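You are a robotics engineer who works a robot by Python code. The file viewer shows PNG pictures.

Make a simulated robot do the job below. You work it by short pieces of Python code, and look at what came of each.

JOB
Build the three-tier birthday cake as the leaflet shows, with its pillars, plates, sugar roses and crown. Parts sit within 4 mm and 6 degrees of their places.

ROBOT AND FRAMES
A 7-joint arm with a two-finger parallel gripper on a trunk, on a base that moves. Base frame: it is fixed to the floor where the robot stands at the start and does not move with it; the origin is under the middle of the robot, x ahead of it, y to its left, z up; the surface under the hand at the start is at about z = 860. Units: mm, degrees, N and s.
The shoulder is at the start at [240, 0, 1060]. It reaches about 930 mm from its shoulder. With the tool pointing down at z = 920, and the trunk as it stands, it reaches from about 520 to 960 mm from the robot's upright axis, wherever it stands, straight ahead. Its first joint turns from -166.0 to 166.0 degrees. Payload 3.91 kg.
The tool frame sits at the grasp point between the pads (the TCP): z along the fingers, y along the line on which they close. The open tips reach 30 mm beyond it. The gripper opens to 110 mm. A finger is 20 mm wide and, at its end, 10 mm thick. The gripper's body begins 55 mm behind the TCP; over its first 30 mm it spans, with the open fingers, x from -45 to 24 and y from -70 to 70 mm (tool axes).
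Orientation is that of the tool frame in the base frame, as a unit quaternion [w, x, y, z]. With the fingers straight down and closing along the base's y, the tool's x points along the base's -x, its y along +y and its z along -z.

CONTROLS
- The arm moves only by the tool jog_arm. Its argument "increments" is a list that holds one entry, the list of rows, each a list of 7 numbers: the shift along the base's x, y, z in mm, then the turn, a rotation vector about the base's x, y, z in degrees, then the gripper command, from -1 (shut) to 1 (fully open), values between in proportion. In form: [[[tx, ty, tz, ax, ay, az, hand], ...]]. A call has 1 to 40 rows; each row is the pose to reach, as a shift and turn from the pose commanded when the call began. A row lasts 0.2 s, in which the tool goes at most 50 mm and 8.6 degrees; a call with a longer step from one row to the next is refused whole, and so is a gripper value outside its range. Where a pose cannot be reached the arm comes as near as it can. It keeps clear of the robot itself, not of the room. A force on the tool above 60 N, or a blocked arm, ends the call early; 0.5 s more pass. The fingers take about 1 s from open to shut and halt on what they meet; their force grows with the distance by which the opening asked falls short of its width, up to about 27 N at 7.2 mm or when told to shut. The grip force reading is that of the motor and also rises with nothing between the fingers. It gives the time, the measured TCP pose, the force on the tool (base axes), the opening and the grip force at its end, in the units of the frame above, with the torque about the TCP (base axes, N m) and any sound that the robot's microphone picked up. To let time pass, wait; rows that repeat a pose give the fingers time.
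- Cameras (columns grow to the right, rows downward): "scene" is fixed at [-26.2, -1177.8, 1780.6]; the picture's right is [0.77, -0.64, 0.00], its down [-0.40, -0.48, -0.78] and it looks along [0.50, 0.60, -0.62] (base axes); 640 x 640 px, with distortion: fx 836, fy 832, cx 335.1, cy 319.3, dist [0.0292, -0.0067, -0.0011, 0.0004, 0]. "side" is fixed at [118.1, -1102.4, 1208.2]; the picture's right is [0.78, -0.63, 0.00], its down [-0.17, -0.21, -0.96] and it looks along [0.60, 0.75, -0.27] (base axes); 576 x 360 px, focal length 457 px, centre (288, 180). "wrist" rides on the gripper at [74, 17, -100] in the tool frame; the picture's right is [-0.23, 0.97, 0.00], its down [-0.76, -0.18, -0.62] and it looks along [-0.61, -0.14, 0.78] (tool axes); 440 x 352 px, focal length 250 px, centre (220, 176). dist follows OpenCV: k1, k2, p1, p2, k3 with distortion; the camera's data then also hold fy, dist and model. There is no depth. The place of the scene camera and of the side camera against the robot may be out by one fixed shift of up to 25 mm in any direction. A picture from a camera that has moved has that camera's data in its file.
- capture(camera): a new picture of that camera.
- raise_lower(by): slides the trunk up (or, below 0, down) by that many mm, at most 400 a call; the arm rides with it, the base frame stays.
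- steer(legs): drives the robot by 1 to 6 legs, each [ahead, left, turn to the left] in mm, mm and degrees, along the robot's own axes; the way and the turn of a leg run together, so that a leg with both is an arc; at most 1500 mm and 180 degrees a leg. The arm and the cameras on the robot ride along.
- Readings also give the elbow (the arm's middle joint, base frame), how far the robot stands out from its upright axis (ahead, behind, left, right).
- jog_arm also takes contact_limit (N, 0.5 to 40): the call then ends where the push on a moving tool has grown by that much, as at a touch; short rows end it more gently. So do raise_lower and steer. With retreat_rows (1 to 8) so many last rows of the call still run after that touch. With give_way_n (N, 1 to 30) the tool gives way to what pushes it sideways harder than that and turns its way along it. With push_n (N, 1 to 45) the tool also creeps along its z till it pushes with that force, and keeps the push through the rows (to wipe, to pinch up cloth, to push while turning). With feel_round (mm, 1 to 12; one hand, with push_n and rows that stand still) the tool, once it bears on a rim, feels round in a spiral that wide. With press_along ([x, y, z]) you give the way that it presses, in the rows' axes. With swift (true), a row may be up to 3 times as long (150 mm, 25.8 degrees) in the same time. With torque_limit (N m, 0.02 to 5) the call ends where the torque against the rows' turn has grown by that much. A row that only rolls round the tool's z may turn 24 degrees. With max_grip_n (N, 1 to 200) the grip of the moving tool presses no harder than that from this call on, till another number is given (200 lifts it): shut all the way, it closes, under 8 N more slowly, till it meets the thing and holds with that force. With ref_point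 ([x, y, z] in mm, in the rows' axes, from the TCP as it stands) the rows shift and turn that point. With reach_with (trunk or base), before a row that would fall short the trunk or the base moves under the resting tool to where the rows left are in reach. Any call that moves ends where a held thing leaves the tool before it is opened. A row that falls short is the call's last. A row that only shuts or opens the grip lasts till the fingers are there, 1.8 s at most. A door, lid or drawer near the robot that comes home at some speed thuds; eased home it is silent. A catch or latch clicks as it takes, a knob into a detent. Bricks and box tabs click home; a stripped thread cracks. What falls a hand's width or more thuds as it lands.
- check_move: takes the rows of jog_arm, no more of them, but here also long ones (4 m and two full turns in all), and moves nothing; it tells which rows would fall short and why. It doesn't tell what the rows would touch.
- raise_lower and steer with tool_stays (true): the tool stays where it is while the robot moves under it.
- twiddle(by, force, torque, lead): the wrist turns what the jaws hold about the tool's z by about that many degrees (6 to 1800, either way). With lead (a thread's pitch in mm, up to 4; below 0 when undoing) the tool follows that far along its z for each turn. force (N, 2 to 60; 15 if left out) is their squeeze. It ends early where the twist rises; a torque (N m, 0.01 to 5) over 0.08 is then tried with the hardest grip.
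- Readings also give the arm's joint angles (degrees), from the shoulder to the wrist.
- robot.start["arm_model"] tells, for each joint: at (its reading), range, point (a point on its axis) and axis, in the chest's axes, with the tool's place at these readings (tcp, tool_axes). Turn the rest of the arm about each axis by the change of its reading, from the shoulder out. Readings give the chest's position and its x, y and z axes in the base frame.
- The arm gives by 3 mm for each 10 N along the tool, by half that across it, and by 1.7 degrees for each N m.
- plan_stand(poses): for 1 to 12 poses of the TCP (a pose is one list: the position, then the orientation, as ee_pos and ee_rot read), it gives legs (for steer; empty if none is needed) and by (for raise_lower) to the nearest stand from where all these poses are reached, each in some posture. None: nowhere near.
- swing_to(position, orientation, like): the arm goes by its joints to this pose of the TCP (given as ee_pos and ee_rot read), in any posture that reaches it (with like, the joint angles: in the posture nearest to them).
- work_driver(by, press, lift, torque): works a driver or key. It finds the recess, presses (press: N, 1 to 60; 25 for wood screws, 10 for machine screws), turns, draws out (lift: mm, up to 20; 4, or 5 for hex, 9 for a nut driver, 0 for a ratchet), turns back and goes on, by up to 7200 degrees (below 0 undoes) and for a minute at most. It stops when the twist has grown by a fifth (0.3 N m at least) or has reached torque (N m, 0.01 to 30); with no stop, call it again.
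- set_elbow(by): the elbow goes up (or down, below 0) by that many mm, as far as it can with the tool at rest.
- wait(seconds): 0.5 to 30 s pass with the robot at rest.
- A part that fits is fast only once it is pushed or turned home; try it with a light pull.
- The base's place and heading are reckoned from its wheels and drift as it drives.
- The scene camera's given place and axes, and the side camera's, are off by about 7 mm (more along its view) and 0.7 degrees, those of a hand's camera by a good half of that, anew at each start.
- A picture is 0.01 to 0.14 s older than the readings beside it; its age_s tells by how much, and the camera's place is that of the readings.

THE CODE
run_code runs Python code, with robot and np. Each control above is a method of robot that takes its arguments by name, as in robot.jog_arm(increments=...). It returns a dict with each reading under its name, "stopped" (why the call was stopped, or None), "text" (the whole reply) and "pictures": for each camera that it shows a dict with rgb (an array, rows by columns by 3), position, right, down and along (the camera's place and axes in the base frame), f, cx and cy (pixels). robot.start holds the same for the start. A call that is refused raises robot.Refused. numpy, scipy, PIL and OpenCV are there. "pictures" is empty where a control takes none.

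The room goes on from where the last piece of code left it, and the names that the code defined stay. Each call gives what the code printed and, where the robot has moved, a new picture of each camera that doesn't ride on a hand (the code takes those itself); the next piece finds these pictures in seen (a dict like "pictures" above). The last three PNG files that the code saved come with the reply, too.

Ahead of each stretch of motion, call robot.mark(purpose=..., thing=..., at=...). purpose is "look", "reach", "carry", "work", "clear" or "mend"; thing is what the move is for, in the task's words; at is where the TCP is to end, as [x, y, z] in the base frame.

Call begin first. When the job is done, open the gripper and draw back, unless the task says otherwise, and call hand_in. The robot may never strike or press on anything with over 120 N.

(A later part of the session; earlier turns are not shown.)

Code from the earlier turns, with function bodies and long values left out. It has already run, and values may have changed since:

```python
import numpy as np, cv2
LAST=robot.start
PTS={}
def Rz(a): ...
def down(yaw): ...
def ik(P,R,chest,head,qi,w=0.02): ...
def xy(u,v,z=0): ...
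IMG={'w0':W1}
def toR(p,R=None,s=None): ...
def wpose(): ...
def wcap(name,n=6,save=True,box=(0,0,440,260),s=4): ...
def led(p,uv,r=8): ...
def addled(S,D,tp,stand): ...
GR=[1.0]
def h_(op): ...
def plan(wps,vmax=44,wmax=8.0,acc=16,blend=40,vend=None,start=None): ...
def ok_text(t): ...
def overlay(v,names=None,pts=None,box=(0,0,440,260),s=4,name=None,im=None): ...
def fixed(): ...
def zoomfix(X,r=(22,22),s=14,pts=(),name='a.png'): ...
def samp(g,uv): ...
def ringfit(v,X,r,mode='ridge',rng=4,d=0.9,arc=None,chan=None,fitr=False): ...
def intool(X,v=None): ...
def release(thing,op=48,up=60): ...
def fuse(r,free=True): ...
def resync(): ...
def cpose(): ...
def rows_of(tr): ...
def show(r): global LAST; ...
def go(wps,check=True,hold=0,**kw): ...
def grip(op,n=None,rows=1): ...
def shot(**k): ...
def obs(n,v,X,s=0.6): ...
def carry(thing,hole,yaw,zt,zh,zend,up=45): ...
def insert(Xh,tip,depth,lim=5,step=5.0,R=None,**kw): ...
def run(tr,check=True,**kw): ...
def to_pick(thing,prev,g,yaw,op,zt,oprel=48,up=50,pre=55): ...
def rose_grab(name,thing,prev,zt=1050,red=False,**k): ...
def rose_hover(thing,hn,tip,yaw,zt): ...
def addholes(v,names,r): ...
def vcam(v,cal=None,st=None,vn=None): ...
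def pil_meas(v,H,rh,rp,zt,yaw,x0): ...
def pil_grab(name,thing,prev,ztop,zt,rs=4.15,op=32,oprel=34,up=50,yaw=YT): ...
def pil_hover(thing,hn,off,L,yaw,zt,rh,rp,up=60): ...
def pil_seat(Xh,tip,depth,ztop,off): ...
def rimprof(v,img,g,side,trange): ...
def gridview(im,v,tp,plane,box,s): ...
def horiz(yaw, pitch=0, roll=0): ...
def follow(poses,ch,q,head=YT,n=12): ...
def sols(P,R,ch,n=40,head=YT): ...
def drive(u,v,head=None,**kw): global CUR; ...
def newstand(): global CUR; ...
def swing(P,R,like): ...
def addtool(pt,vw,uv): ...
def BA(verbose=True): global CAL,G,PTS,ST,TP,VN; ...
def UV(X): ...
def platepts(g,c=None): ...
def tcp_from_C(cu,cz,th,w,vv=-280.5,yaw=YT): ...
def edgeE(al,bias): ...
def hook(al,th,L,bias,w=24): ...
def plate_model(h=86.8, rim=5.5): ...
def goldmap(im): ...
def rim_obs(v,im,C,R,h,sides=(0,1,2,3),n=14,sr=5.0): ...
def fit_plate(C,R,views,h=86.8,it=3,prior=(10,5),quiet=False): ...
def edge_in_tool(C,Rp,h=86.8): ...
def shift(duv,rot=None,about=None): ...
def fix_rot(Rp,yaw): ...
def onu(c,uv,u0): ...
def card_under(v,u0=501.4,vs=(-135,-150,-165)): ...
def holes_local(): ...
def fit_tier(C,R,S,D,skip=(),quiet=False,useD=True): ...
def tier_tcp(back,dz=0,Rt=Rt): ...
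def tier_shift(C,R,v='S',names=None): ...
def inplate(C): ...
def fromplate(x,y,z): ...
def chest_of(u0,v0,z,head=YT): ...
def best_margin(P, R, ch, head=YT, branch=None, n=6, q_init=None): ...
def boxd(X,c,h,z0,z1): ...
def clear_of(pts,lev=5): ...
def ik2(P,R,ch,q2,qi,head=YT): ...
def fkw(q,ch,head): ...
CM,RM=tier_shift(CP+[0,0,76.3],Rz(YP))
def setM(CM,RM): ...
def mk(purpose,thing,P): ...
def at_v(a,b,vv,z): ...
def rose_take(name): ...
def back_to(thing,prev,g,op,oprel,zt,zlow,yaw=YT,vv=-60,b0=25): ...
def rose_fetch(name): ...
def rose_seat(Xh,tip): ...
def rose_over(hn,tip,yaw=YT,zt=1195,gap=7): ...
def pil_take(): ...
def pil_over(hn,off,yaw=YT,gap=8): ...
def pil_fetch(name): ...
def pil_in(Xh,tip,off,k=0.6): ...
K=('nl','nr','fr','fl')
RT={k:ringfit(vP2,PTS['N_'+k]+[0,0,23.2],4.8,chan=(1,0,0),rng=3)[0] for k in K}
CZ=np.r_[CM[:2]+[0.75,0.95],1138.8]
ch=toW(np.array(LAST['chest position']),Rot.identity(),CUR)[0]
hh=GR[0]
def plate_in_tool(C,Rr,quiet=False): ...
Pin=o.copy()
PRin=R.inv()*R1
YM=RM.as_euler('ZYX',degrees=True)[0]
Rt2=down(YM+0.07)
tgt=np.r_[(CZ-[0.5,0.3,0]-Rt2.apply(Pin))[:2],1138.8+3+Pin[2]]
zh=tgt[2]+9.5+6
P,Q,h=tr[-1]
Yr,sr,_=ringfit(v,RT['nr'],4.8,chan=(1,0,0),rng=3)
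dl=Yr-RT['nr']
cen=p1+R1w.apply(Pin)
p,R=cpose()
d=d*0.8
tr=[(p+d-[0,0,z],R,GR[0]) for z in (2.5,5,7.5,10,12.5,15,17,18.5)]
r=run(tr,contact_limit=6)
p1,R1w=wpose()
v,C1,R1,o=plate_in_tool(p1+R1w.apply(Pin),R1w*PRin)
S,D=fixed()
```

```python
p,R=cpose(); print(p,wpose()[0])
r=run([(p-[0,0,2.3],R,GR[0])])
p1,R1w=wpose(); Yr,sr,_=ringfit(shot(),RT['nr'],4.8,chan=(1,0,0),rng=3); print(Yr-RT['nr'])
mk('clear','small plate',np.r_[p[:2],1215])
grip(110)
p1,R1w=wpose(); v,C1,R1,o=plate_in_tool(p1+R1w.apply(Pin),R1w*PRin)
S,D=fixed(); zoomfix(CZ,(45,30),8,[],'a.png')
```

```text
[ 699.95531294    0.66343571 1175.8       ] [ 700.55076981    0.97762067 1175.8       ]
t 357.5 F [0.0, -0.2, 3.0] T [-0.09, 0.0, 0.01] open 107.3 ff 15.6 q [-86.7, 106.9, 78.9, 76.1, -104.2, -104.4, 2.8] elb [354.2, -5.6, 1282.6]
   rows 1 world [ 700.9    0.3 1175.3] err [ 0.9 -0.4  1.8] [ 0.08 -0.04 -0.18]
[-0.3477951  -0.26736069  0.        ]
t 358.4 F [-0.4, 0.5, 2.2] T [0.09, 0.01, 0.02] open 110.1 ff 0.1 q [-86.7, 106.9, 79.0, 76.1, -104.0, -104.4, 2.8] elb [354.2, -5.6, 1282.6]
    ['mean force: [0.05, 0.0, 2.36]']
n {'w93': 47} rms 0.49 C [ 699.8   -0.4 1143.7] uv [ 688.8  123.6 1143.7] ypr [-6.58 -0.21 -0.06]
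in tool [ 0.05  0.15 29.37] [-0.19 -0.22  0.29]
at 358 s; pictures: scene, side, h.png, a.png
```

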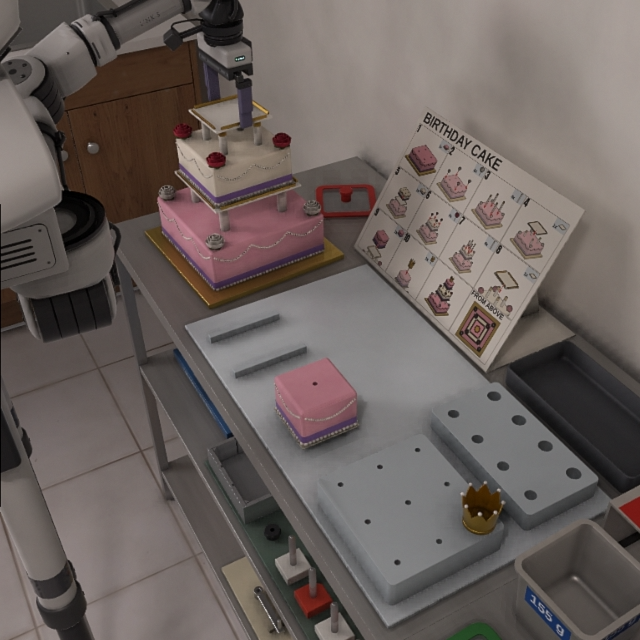

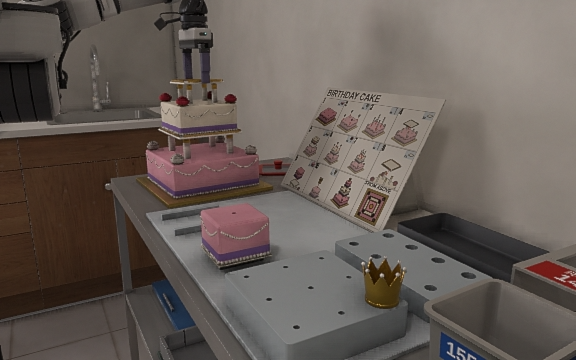

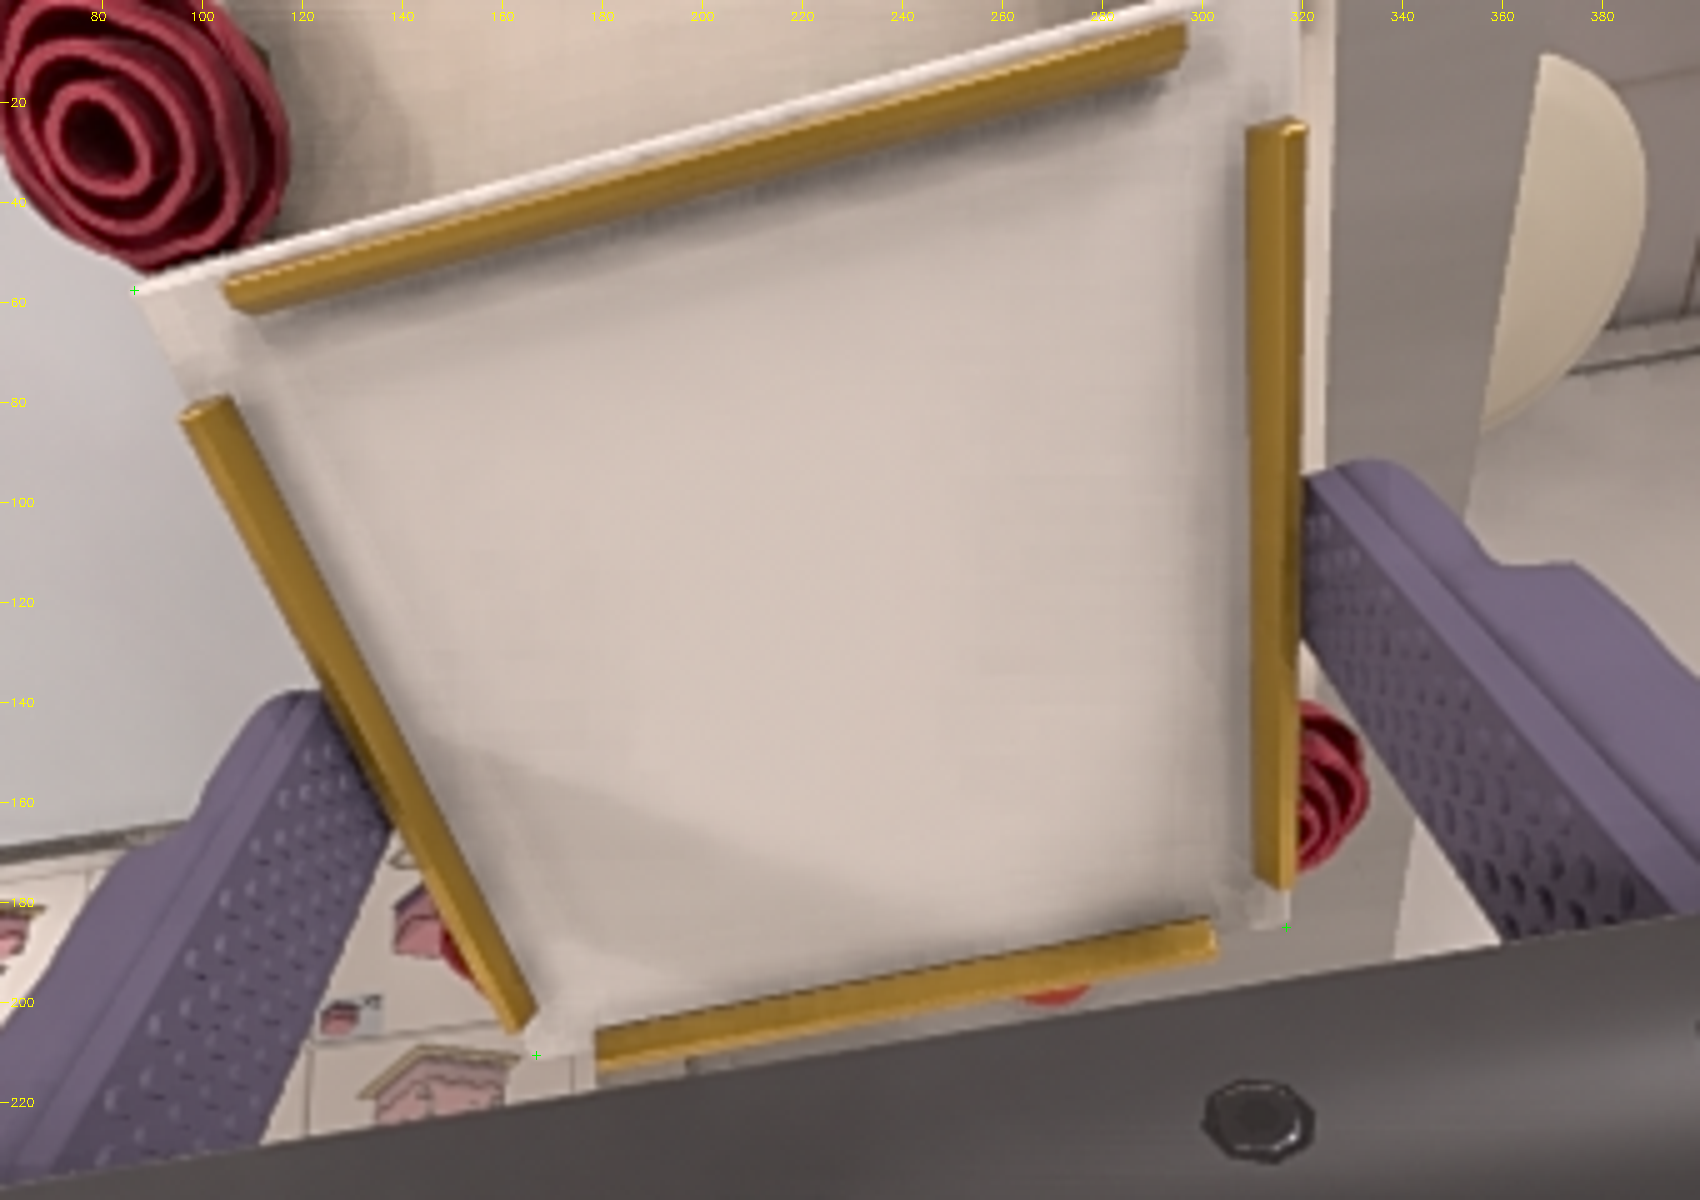

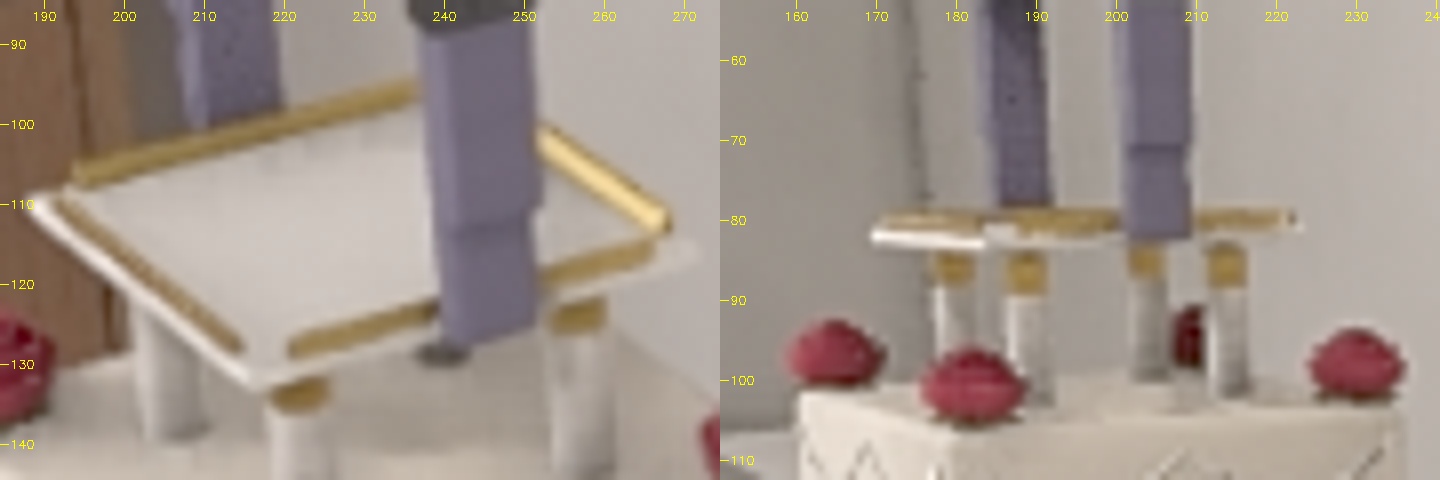

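```python
p,R=cpose()
run([(p+[0,0,z],R,GR[0]) for z in (3,10,24,36,40)])
S,D=fixed(); v=shot()
CSP,RSP=fit_plate(np.array([699.8,0.3,1142.5]),Rz(-6.7),[('S',S),('D',D),(v,IMG[v])],54.4)
fit_plate(CSP,RSP,[(v,IMG[v])],54.4); fit_plate(CSP,RSP,[('S',S),('D',D)],54.4)
zoomfix(CZ,(36,20),10,[],'a.png')
# top tier from the scene camera
T0=PTS['T']+xy(0,-1.8); Y,s,r_=ringfit('S',T0,3.5,'hole',d=1.2,fitr=True,chan=(1,0,0)); print(Y,s,r_,PTS['T'])
g=np.r_[Y[:2],1000]
p,R=cpose()
wps=[(at_v(p,g,-50,1215),None,None,100),([g[0],g[1],1050],down(-10.3),110,40),(g,None,None)]
tr=plan(wps,start=cpose(),vend=7)
q=np.array(LAST['joint angles'],float)
for P,Q,h in tr:
    q,e,pts=ik(P,Q,ch,-11,q,w=0.05); print(UV(P).round(0),q.round(0),round(e,1),int(clear_of(pts,4)))
```

```text
t 359.8 F [-0.2, -0.1, -0.3] T [-0.01, -0.02, 0.0] open 110.1 ff 0.0 q [-85.0, 109.3, 76.7, 71.4, -104.9, -108.2, 4.5] elb [361.9, -16.2, 1297.9]
   rows 5 world [ 701.8    0.2 1212.1] err [ 1.7 -0.  -1.6] [-0.11 -0.01 -0.13]
n {'S': 36, 'D': 31, 'w94': 41} rms 1.26 C [ 700.6   -0.4 1142.8] uv [ 689.6  123.7 1142.8] ypr [-6.77  0.39  0.05]
n {'w94': 41} rms 0.09 C [ 700.8   -0.5 1142.6] uv [ 689.8  123.6 1142.6] ypr [-6.73 -0.32  0.06]
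n {'S': 38, 'D': 31} rms 1.41 C [ 700.3    0.8 1142.6] uv [ 689.1  124.8 1142.6] ypr [-7.34  0.36  0.11]
[ 504.97299276 -475.35310933  951.62536548] 7.9600561754146 3.4232734117748738 [ 505.11374942 -473.29062865  951.62536548]
[ 687.  114. 1213.] [ -86.  110.   76.   74. -106. -108.    2.] 0.0 236
[ 682.   89. 1214.] [ -87.  110.   75.   80. -108. -108.   -2.] 0.0 239
[ 673.   49. 1214.] [ -89.  110.   73.   88. -110. -107.   -9.] 0.0 245
[ 664.    8. 1213.] [ -91.  111.   71.   95. -113. -106.  -15.] 0.0 251
[ 656.  -31. 1207.] [ -91.  111.   69.  102. -115. -104.  -22.] 0.0 257
[ 648.  -70. 1198.] [ -92.  111.   68.  108. -117. -102.  -28.] 0.0 263
[ 639. -108. 1184.] [ -91.  111.   68.  114. -119. -100.  -33.] 0.0 268
[ 631. -145. 1167.] [ -90.  112.   68.  120. -120.  -97.  -39.] 0.0 272
[ 624. -182. 1149.] [ -87.  112.   69.  125. -120.  -93.  -45.] 0.0 276
[ 616. -218. 1131.] [ -84.  113.   70.  129. -120.  -90.  -51.] 0.0 277
[ 608. -255. 1112.] [ -80.  114.   72.  133. -119.  -86.  -57.] 0.0 277
[ 600. -291. 1094.] [ -75.  115.   74.  136. -119.  -82.  -64.] 0.0 276
[ 592. -328. 1075.] [ -68.  117.   77.  138. -117.  -79.  -71.] 0.0 272
[ 585. -362. 1055.] [ -61.  117.   81.  139. -115.  -75.  -77.] 0.0 265
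[ 582. -377. 1027.] [ -57.  117.   86.  140. -110.  -72.  -81.] 0.0 252
[ 581. -378. 1007.] [ -55.  116.   90.  141. -107.  -70.  -83.] 0.0 243
[ 581. -378. 1000.] [ -55.  115.   92.  141. -106.  -70.  -84.] 0.0 240
at 360 s; pictures: scene, side, a.png
```

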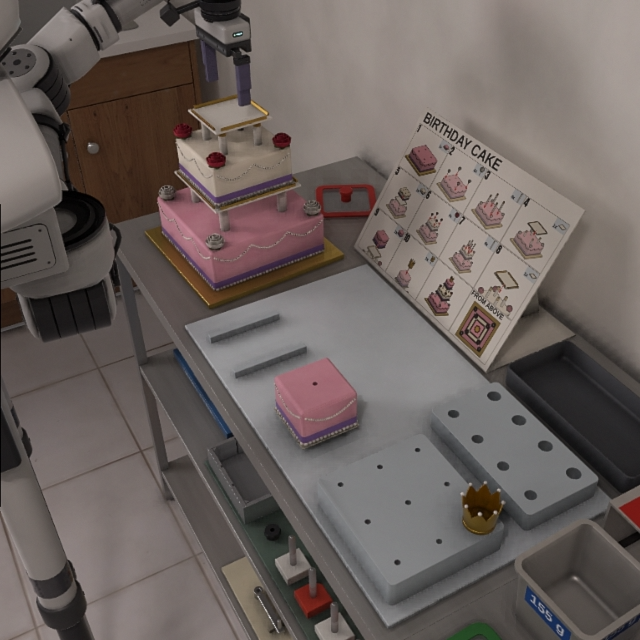

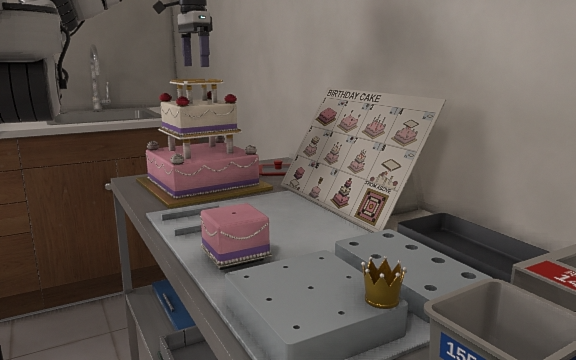

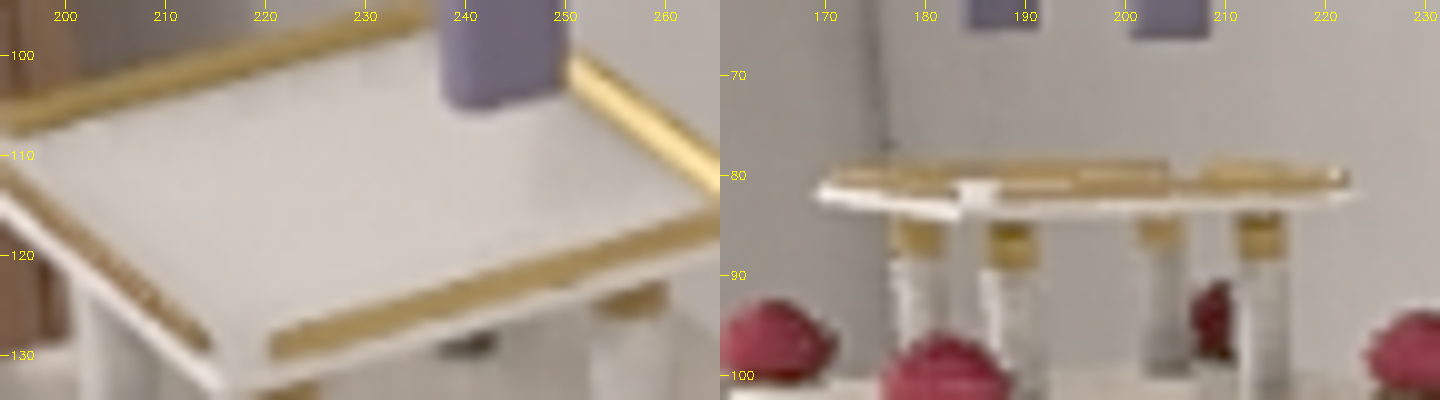

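```python
CSP=np.array([700.4,-0.1,1142.6]); YSP=-6.7
CT=np.r_[Y[:2],951.6]
g=np.r_[CT[:2],928]
mk('reach','top tier',g)
p,R=cpose()
go([(at_v(p,g,-50,1215),None,None,100),([g[0],g[1],1050],down(-10.3),110,45),(g,None,None)],vend=6)
v=shot(); S,D=fixed()
Y,s,r_=ringfit(v,CT,3.45,'hole',d=0.6,fitr=True,chan=(1,0,0)); print(Y-CT,s,r_,intool(Y))
cs=[Y+Rz(-10.3).apply([a*47.5,b*47.5,-70]) for a in(-1,1) for b in(-1,1)]
overlay(v,[],pts=cs+[Y],box=(0,0,440,260),s=4,name='h.png')
```

```text
t 363.9 F [-0.7, -0.1, 0.1] T [0.03, 0.0, 0.01] open 110.1 ff 0.1 q [-52.2, 99.2, 100.8, 140.7, -87.5, -75.9, -88.9] elb [524.0, -120.6, 1223.2]
   rows 18 world [ 504.8 -475.6  928.1] err [-0.2 -0.2  0.1] [-0.22  0.13  0.08]
[-0.02378319  0.40625298  0.        ] 7.051963845250626 3.614917564188753 [ -0.01305877   0.55391535 -23.50256312]
at 364 s; pictures: scene, side, h.png
```

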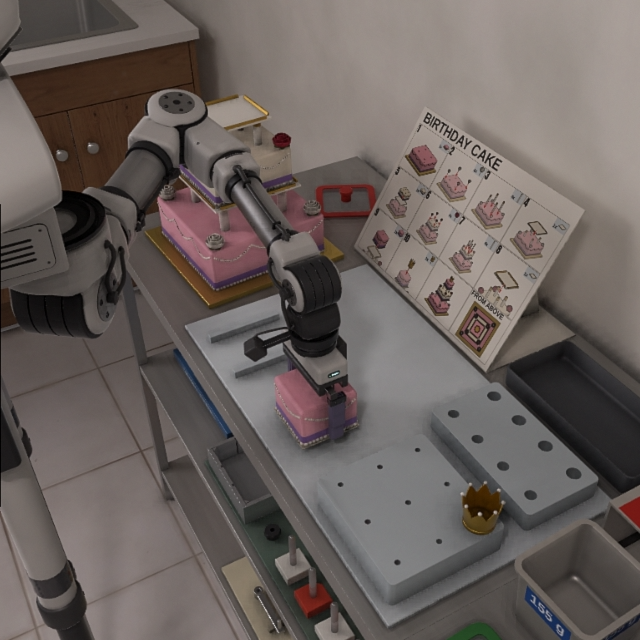

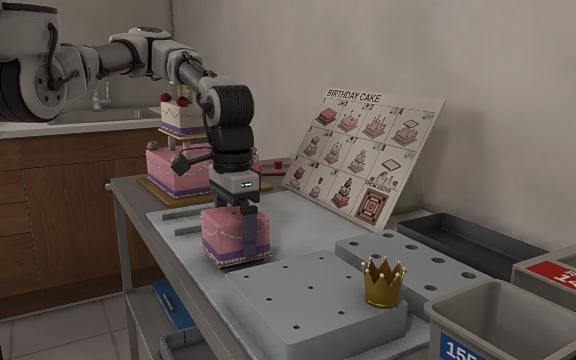

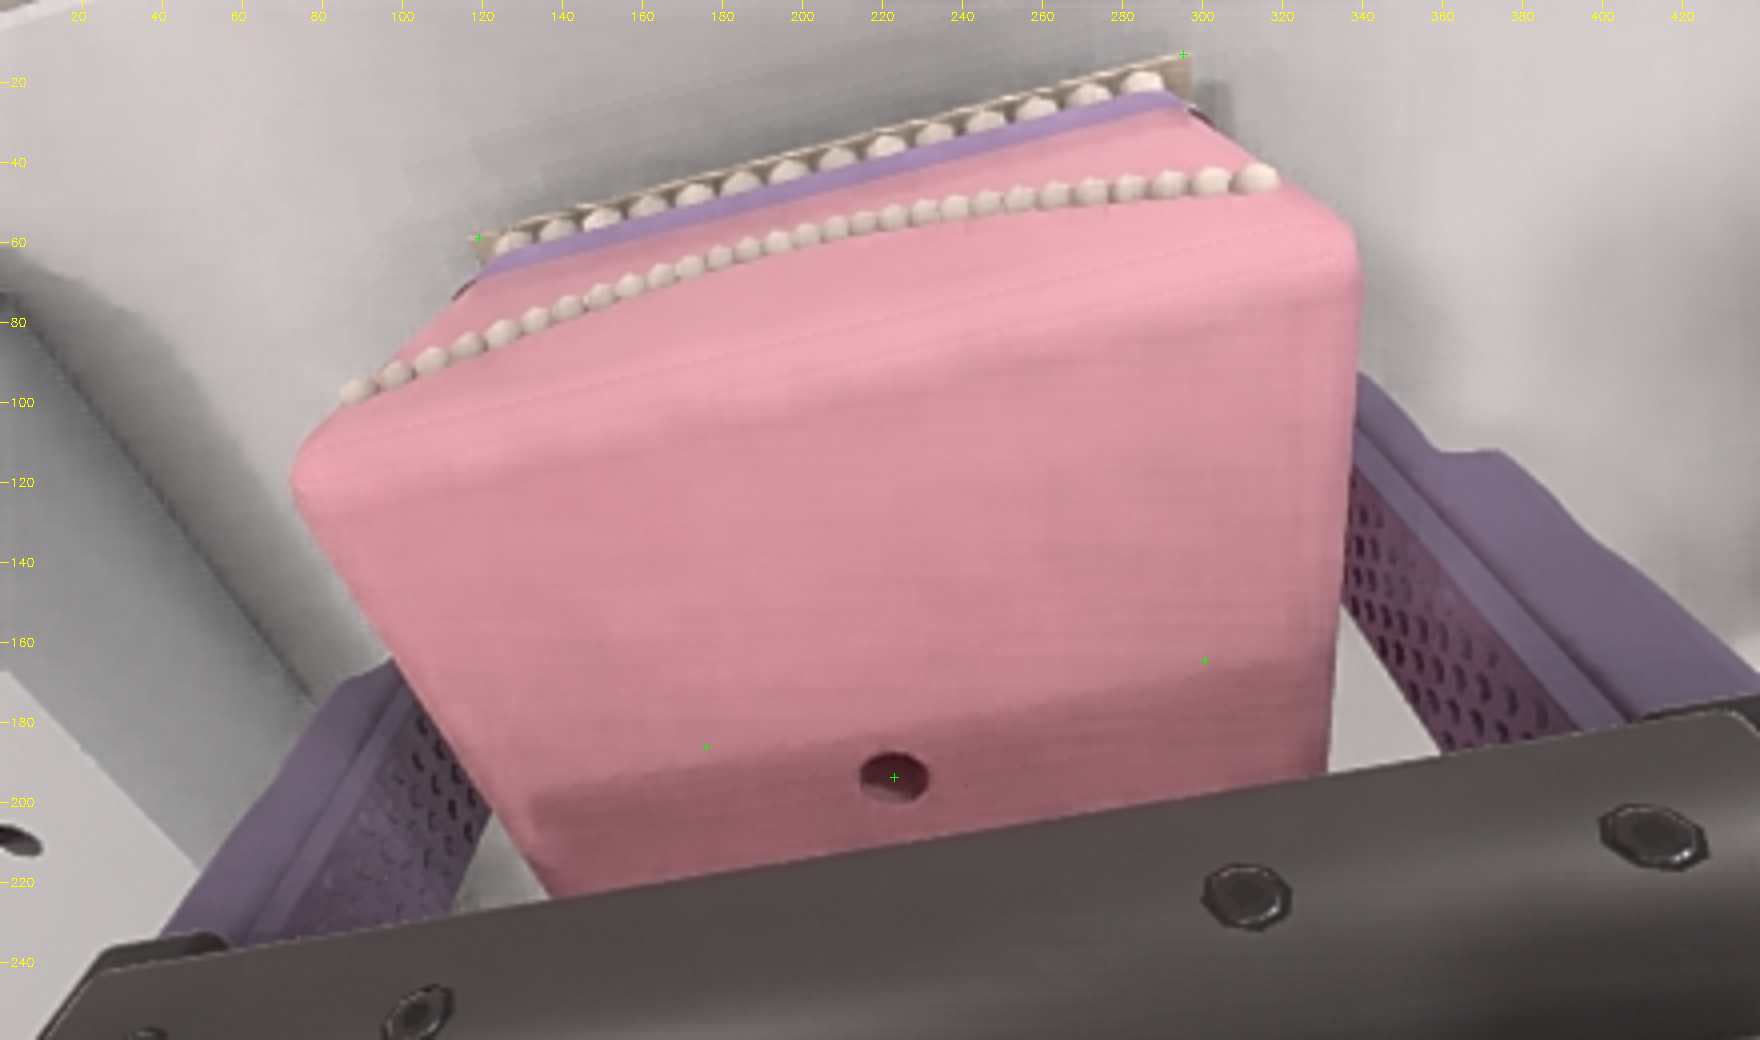

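```python
r=grip(0,16); assert 84<r['opening']<93
v=shot(); Y,s,r_=ringfit(v,CT,3.6,'hole',d=0.6,chan=(1,0,0)); Hin=intool(Y); print(Hin,s); vT0=v
Rt3=down(YSP)
tgt=np.r_[(CSP-Rt3.apply(Hin))[:2],1142.6+46.5]
mk('carry','top tier',tgt)
p,R=cpose()
r=run([(p+[0,0,z],R,GR[0]) for z in (4,13,26)])
v=shot(); p1,R1w=wpose(); Y,s,r_=ringfit(v,p1+R1w.apply(Hin),3.6,'hole',d=0.6,chan=(1,0,0)); print(intool(Y),s)
assert np.linalg.norm(intool(Y)-Hin)<1
p,R=cpose(); zh=tgt[2]+10.5
tr=plan([([p[0],p[1],1040],None,None,50),(at_v(p,tgt,-70,1222),Rt3,None,80),([tgt[0],tgt[1],1222],None,None,10),([tgt[0],tgt[1],zh+10],None,None)],start=cpose(),vend=8,vmax=40,acc=12)
P,Q,h=tr[-1]; tr+=[(P-[0,0,z],Q,h) for z in (5,8.5,10)]
run(tr)
v=shot(); S,D=fixed(); p1,R1w=wpose(); Y,s,r_=ringfit(v,p1+R1w.apply(Hin),3.6,'hole',d=0.6,chan=(1,0,0)); print(intool(Y),s,Y)
cs=[CSP+Rz(YSP).apply([a*54.4,b*54.4,0]) for a in(-1,1) for b in(-1,1)]
overlay(v,[],pts=cs+list(RT.values()),box=(0,0,440,260),s=4,name='h.png')
zoomfix(CSP+[0,0,25],(40,36),8,[],'a.png')
```

```text
t 365.2 F [-0.5, 0.4, 0.0] T [0.08, -0.03, 0.01] open 96.3 ff 16.2 q [-52.2, 99.2, 100.8, 140.7, -87.5, -75.9, -89.0] elb [524.0, -120.6, 1223.2]
    ['mean force: [-0.21, 0.11, 0.16]']
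Traceback (most recent call last):
  File "code122", line 1, in <module>
    r=grip(0,16); assert 84<r['opening']<93
                         ^^^^^^^^^^^^^^^^^^
AssertionError
at 365 s; pictures: scene, side
```

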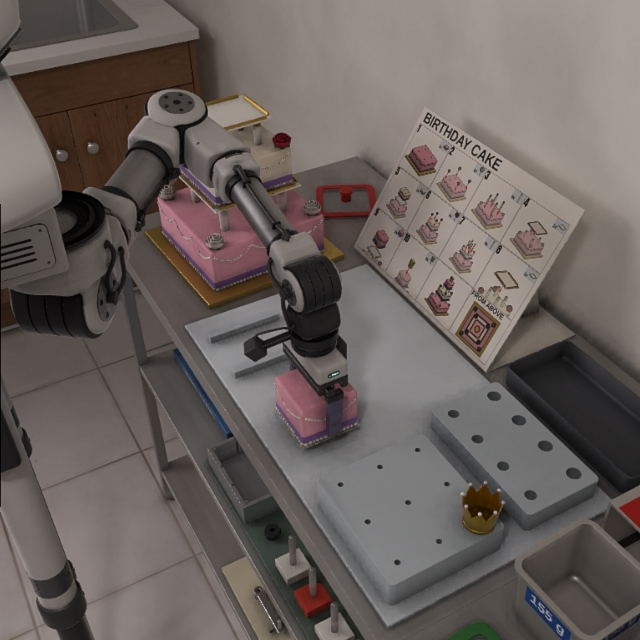

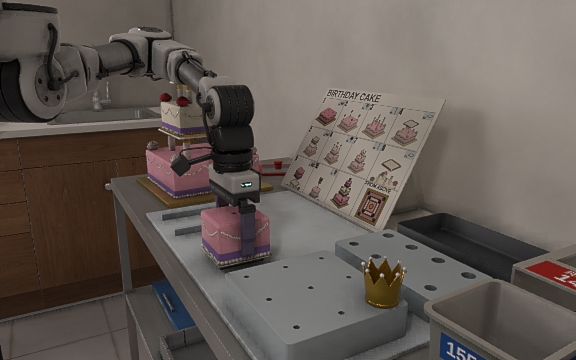

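```python
v=shot(); Y,s,r_=ringfit(v,CT,3.6,'hole',d=0.6,chan=(1,0,0)); Hin=intool(Y); print(Hin,s); vT0=v
p,R=wpose()
pts=[p+R.apply([a,b*48.3,z]) for a in (48.3,) for b in (-1,1) for z in (46.5,44.5,20,-18)]
overlay(v,[],pts=pts+[Y],box=(0,0,440,260),s=4,name='h.png')
S,D=fixed(); zoomfix(CT-[0,0,35],(50,48),7,[Y+Rz(-10.3).apply([a*48.3,b*48.3,z]) for a in(-1,1) for b in(-1,1) for z in (-70,-5)],'a.png')
```

```text
[ -0.08351281   0.03029953 -23.50031094] 6.8777460013934615
at 365 s; pictures: h.png, a.png
```

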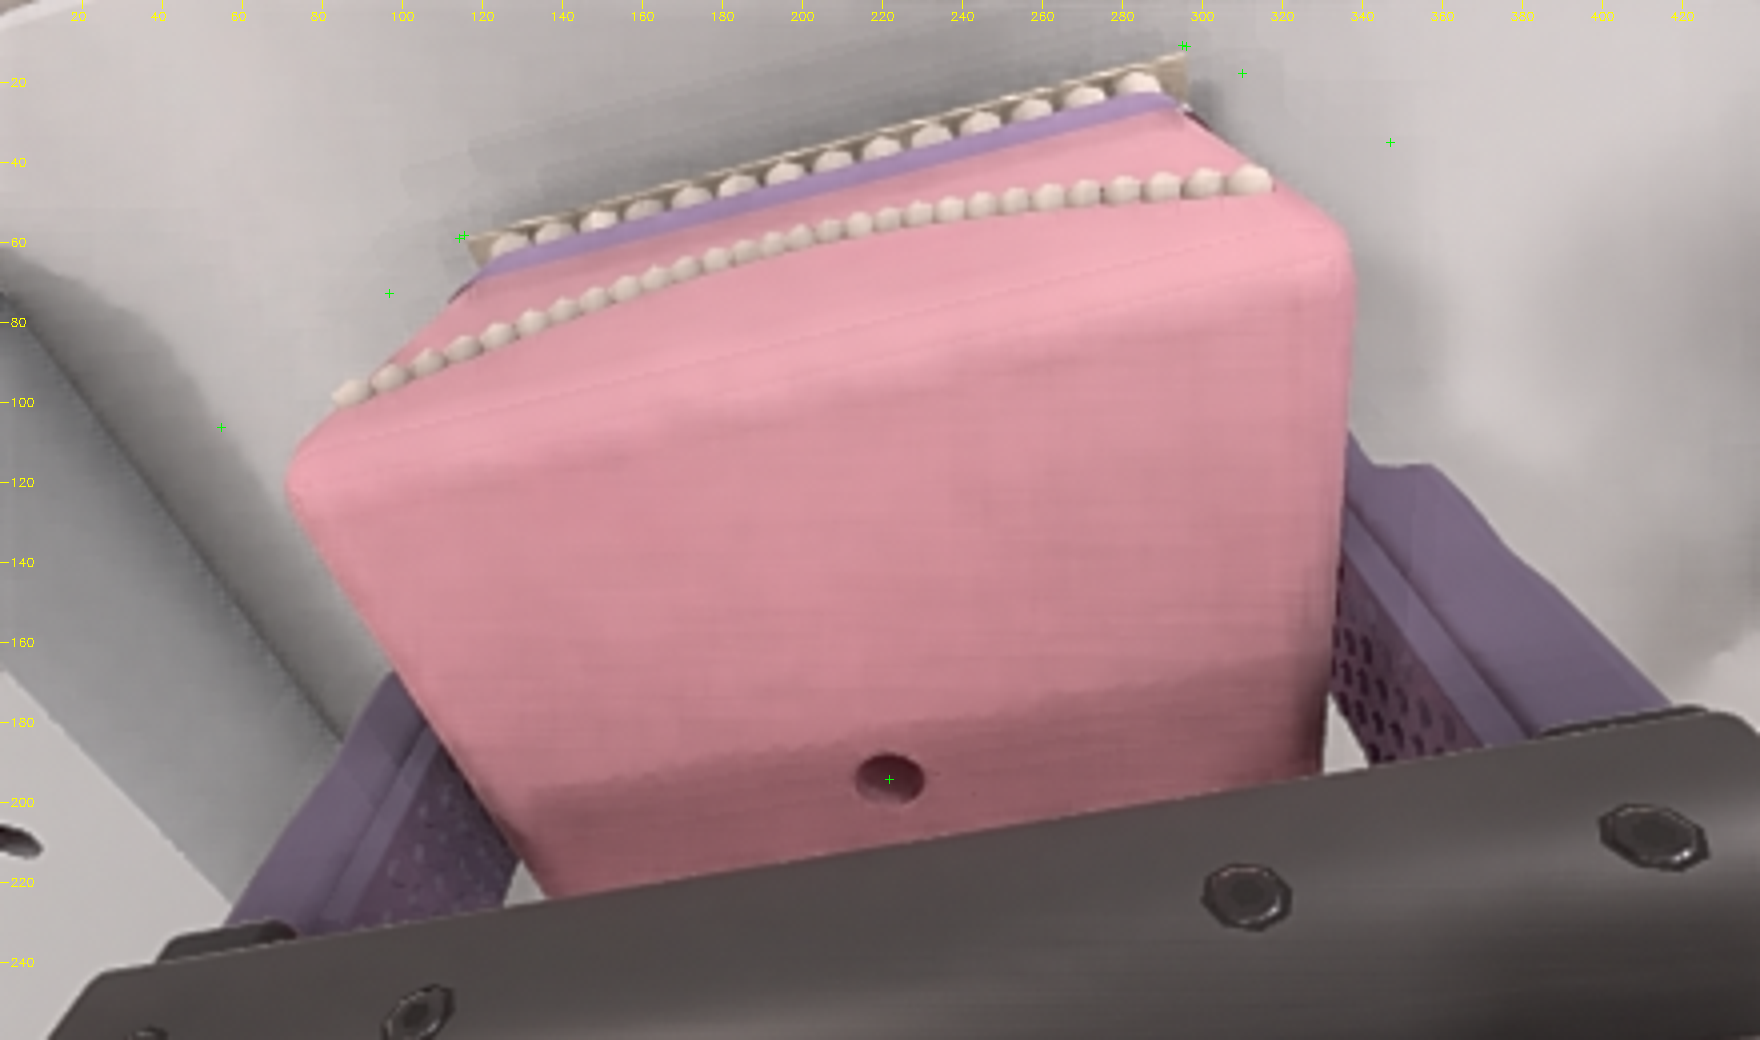

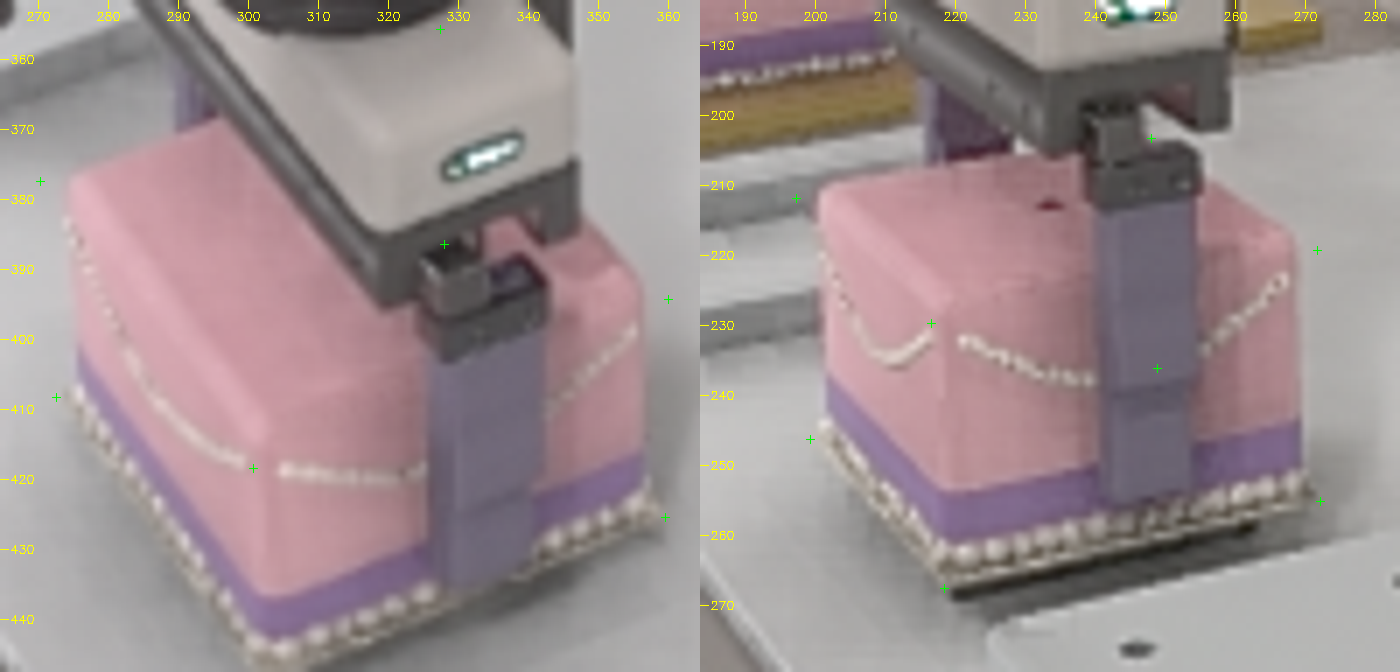

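```python
Rt3=down(YSP)
tgt=np.r_[(CSP-Rt3.apply(Hin))[:2],1142.6+46.5]
mk('carry','top tier',tgt)
p,R=cpose()
r=run([(p+[0,0,z],R,GR[0]) for z in (4,13,26)])
v=shot(); p1,R1w=wpose(); Y,s,r_=ringfit(v,p1+R1w.apply(Hin),3.6,'hole',d=0.6,chan=(1,0,0)); print(intool(Y),s)
assert np.linalg.norm(intool(Y)-Hin)<1
p,R=cpose(); zh=tgt[2]+10.5
tr=plan([([p[0],p[1],1040],None,None,50),(at_v(p,tgt,-70,1222),Rt3,None,80),([tgt[0],tgt[1],1222],None,None,10),([tgt[0],tgt[1],zh+10],None,None)],start=cpose(),vend=8,vmax=40,acc=12)
P,Q,h=tr[-1]; tr+=[(P-[0,0,z],Q,h) for z in (5,8.5,10)]
run(tr)
v=shot(); S,D=fixed(); p1,R1w=wpose(); Y,s,r_=ringfit(v,p1+R1w.apply(Hin),3.6,'hole',d=0.6,chan=(1,0,0)); print(intool(Y),s,Y)
cs=[CSP+Rz(YSP).apply([a*54.4,b*54.4,0]) for a in(-1,1) for b in(-1,1)]
overlay(v,[],pts=cs+list(RT.values()),box=(0,0,440,260),s=4,name='h.png')
zoomfix(CSP+[0,0,25],(40,36),8,[],'a.png')
```

```text
t 366.3 F [0.7, 0.3, -4.1] T [-0.01, 0.04, 0.0] open 96.3 ff 15.4 q [-53.2, 100.7, 96.0, 141.2, -92.1, -77.8, -88.2] elb [521.2, -117.7, 1234.0]
   rows 3 world [ 503.6 -476.2  952.9] err [-1.3 -0.7 -1.2] [-0.02  0.06  0.04]
[ -0.07216026   0.02476109 -23.50027836] 5.765799366729181
t 371.3 F [-0.3, -0.2, -3.4] T [0.01, 0.02, 0.0] open 96.3 ff 15.8 q [-85.4, 107.0, 75.3, 73.6, -102.6, -108.4, 2.9] elb [360.3, -8.3, 1284.0]
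   rows 23 world [ 700.6   -0.2 1199.2] err [ 0.2 -0.1 -0.4] [ 0.46 -0.03  0.27]
[ -0.05941006  -0.03747329 -23.5008412 ] 6.677447440169392 [ 700.60003721   -0.45404856 1222.69976175]
at 371 s; pictures: scene, side, h.png, a.png
```

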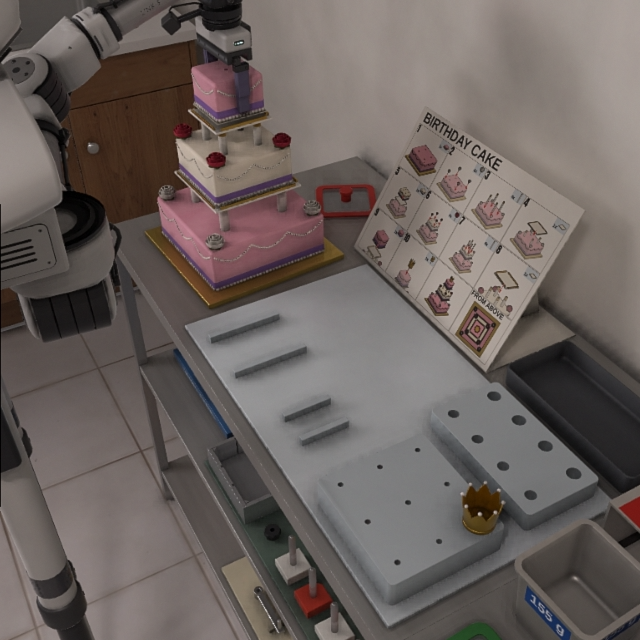

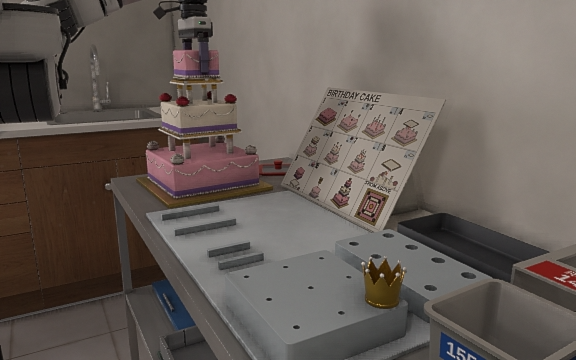

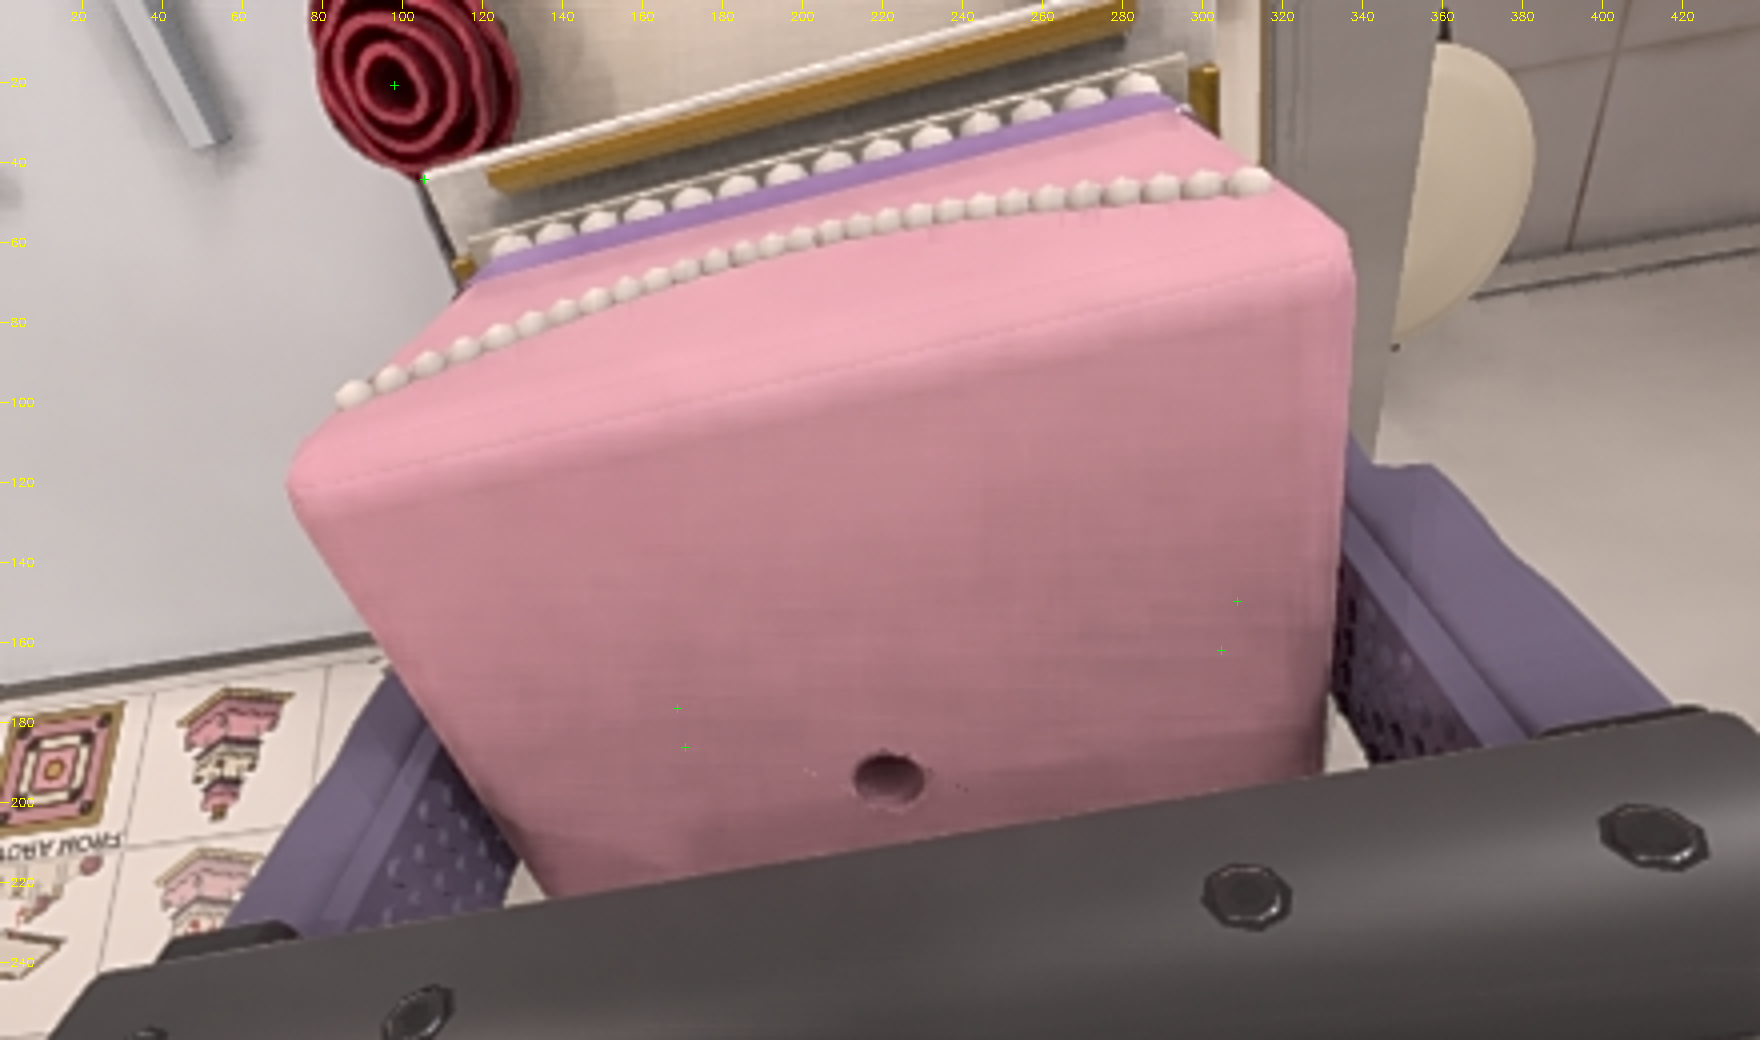

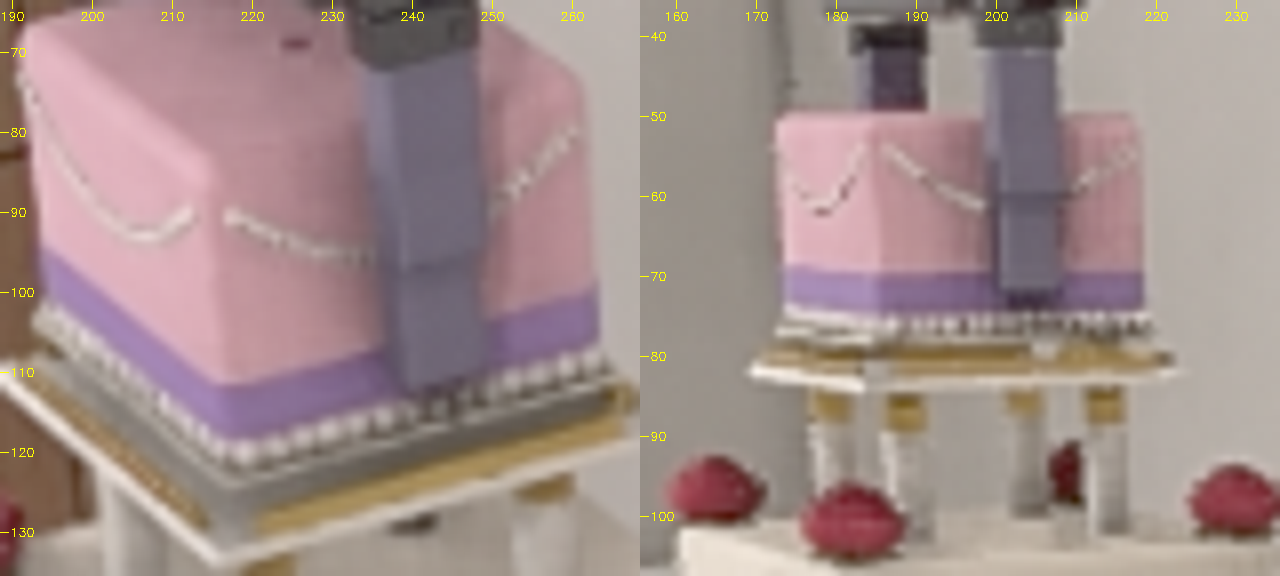

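```python
p,R=cpose()
r=run([(p-[0,0,z],R,GR[0]) for z in (3,6,8.5,10.5,12)],contact_limit=6)
v=shot(); S,D=fixed(); p1,R1w=wpose(); Y,s,r_=ringfit(v,p1+R1w.apply(Hin),3.6,'hole',d=0.6,chan=(1,0,0)); print(intool(Y),s,Y)
overlay(v,[],pts=cs+list(RT.values()),box=(0,0,440,260),s=4,name='h.png')
zoomfix(CSP+[0,0,25],(40,36),8,[],'a.png')
```

```text
t 372.5 F [-0.5, 0.2, 2.7] T [-0.11, 0.05, 0.0] open 96.3 ff 16.6 q [-85.6, 105.9, 75.4, 74.5, -102.1, -107.8, 2.5] elb [359.9, -7.9, 1276.7]
   rows 5 world [ 700.6   -1.5 1189.4] err [ 0.2 -1.4  1.9] [-0.21  0.13 -0.02]
[ -0.02678484  -0.04991698 -23.50003467] 6.7319412458784305 [ 700.63077961   -1.53075299 1212.89999603]
at 373 s; pictures: scene, side, h.png, a.png
```

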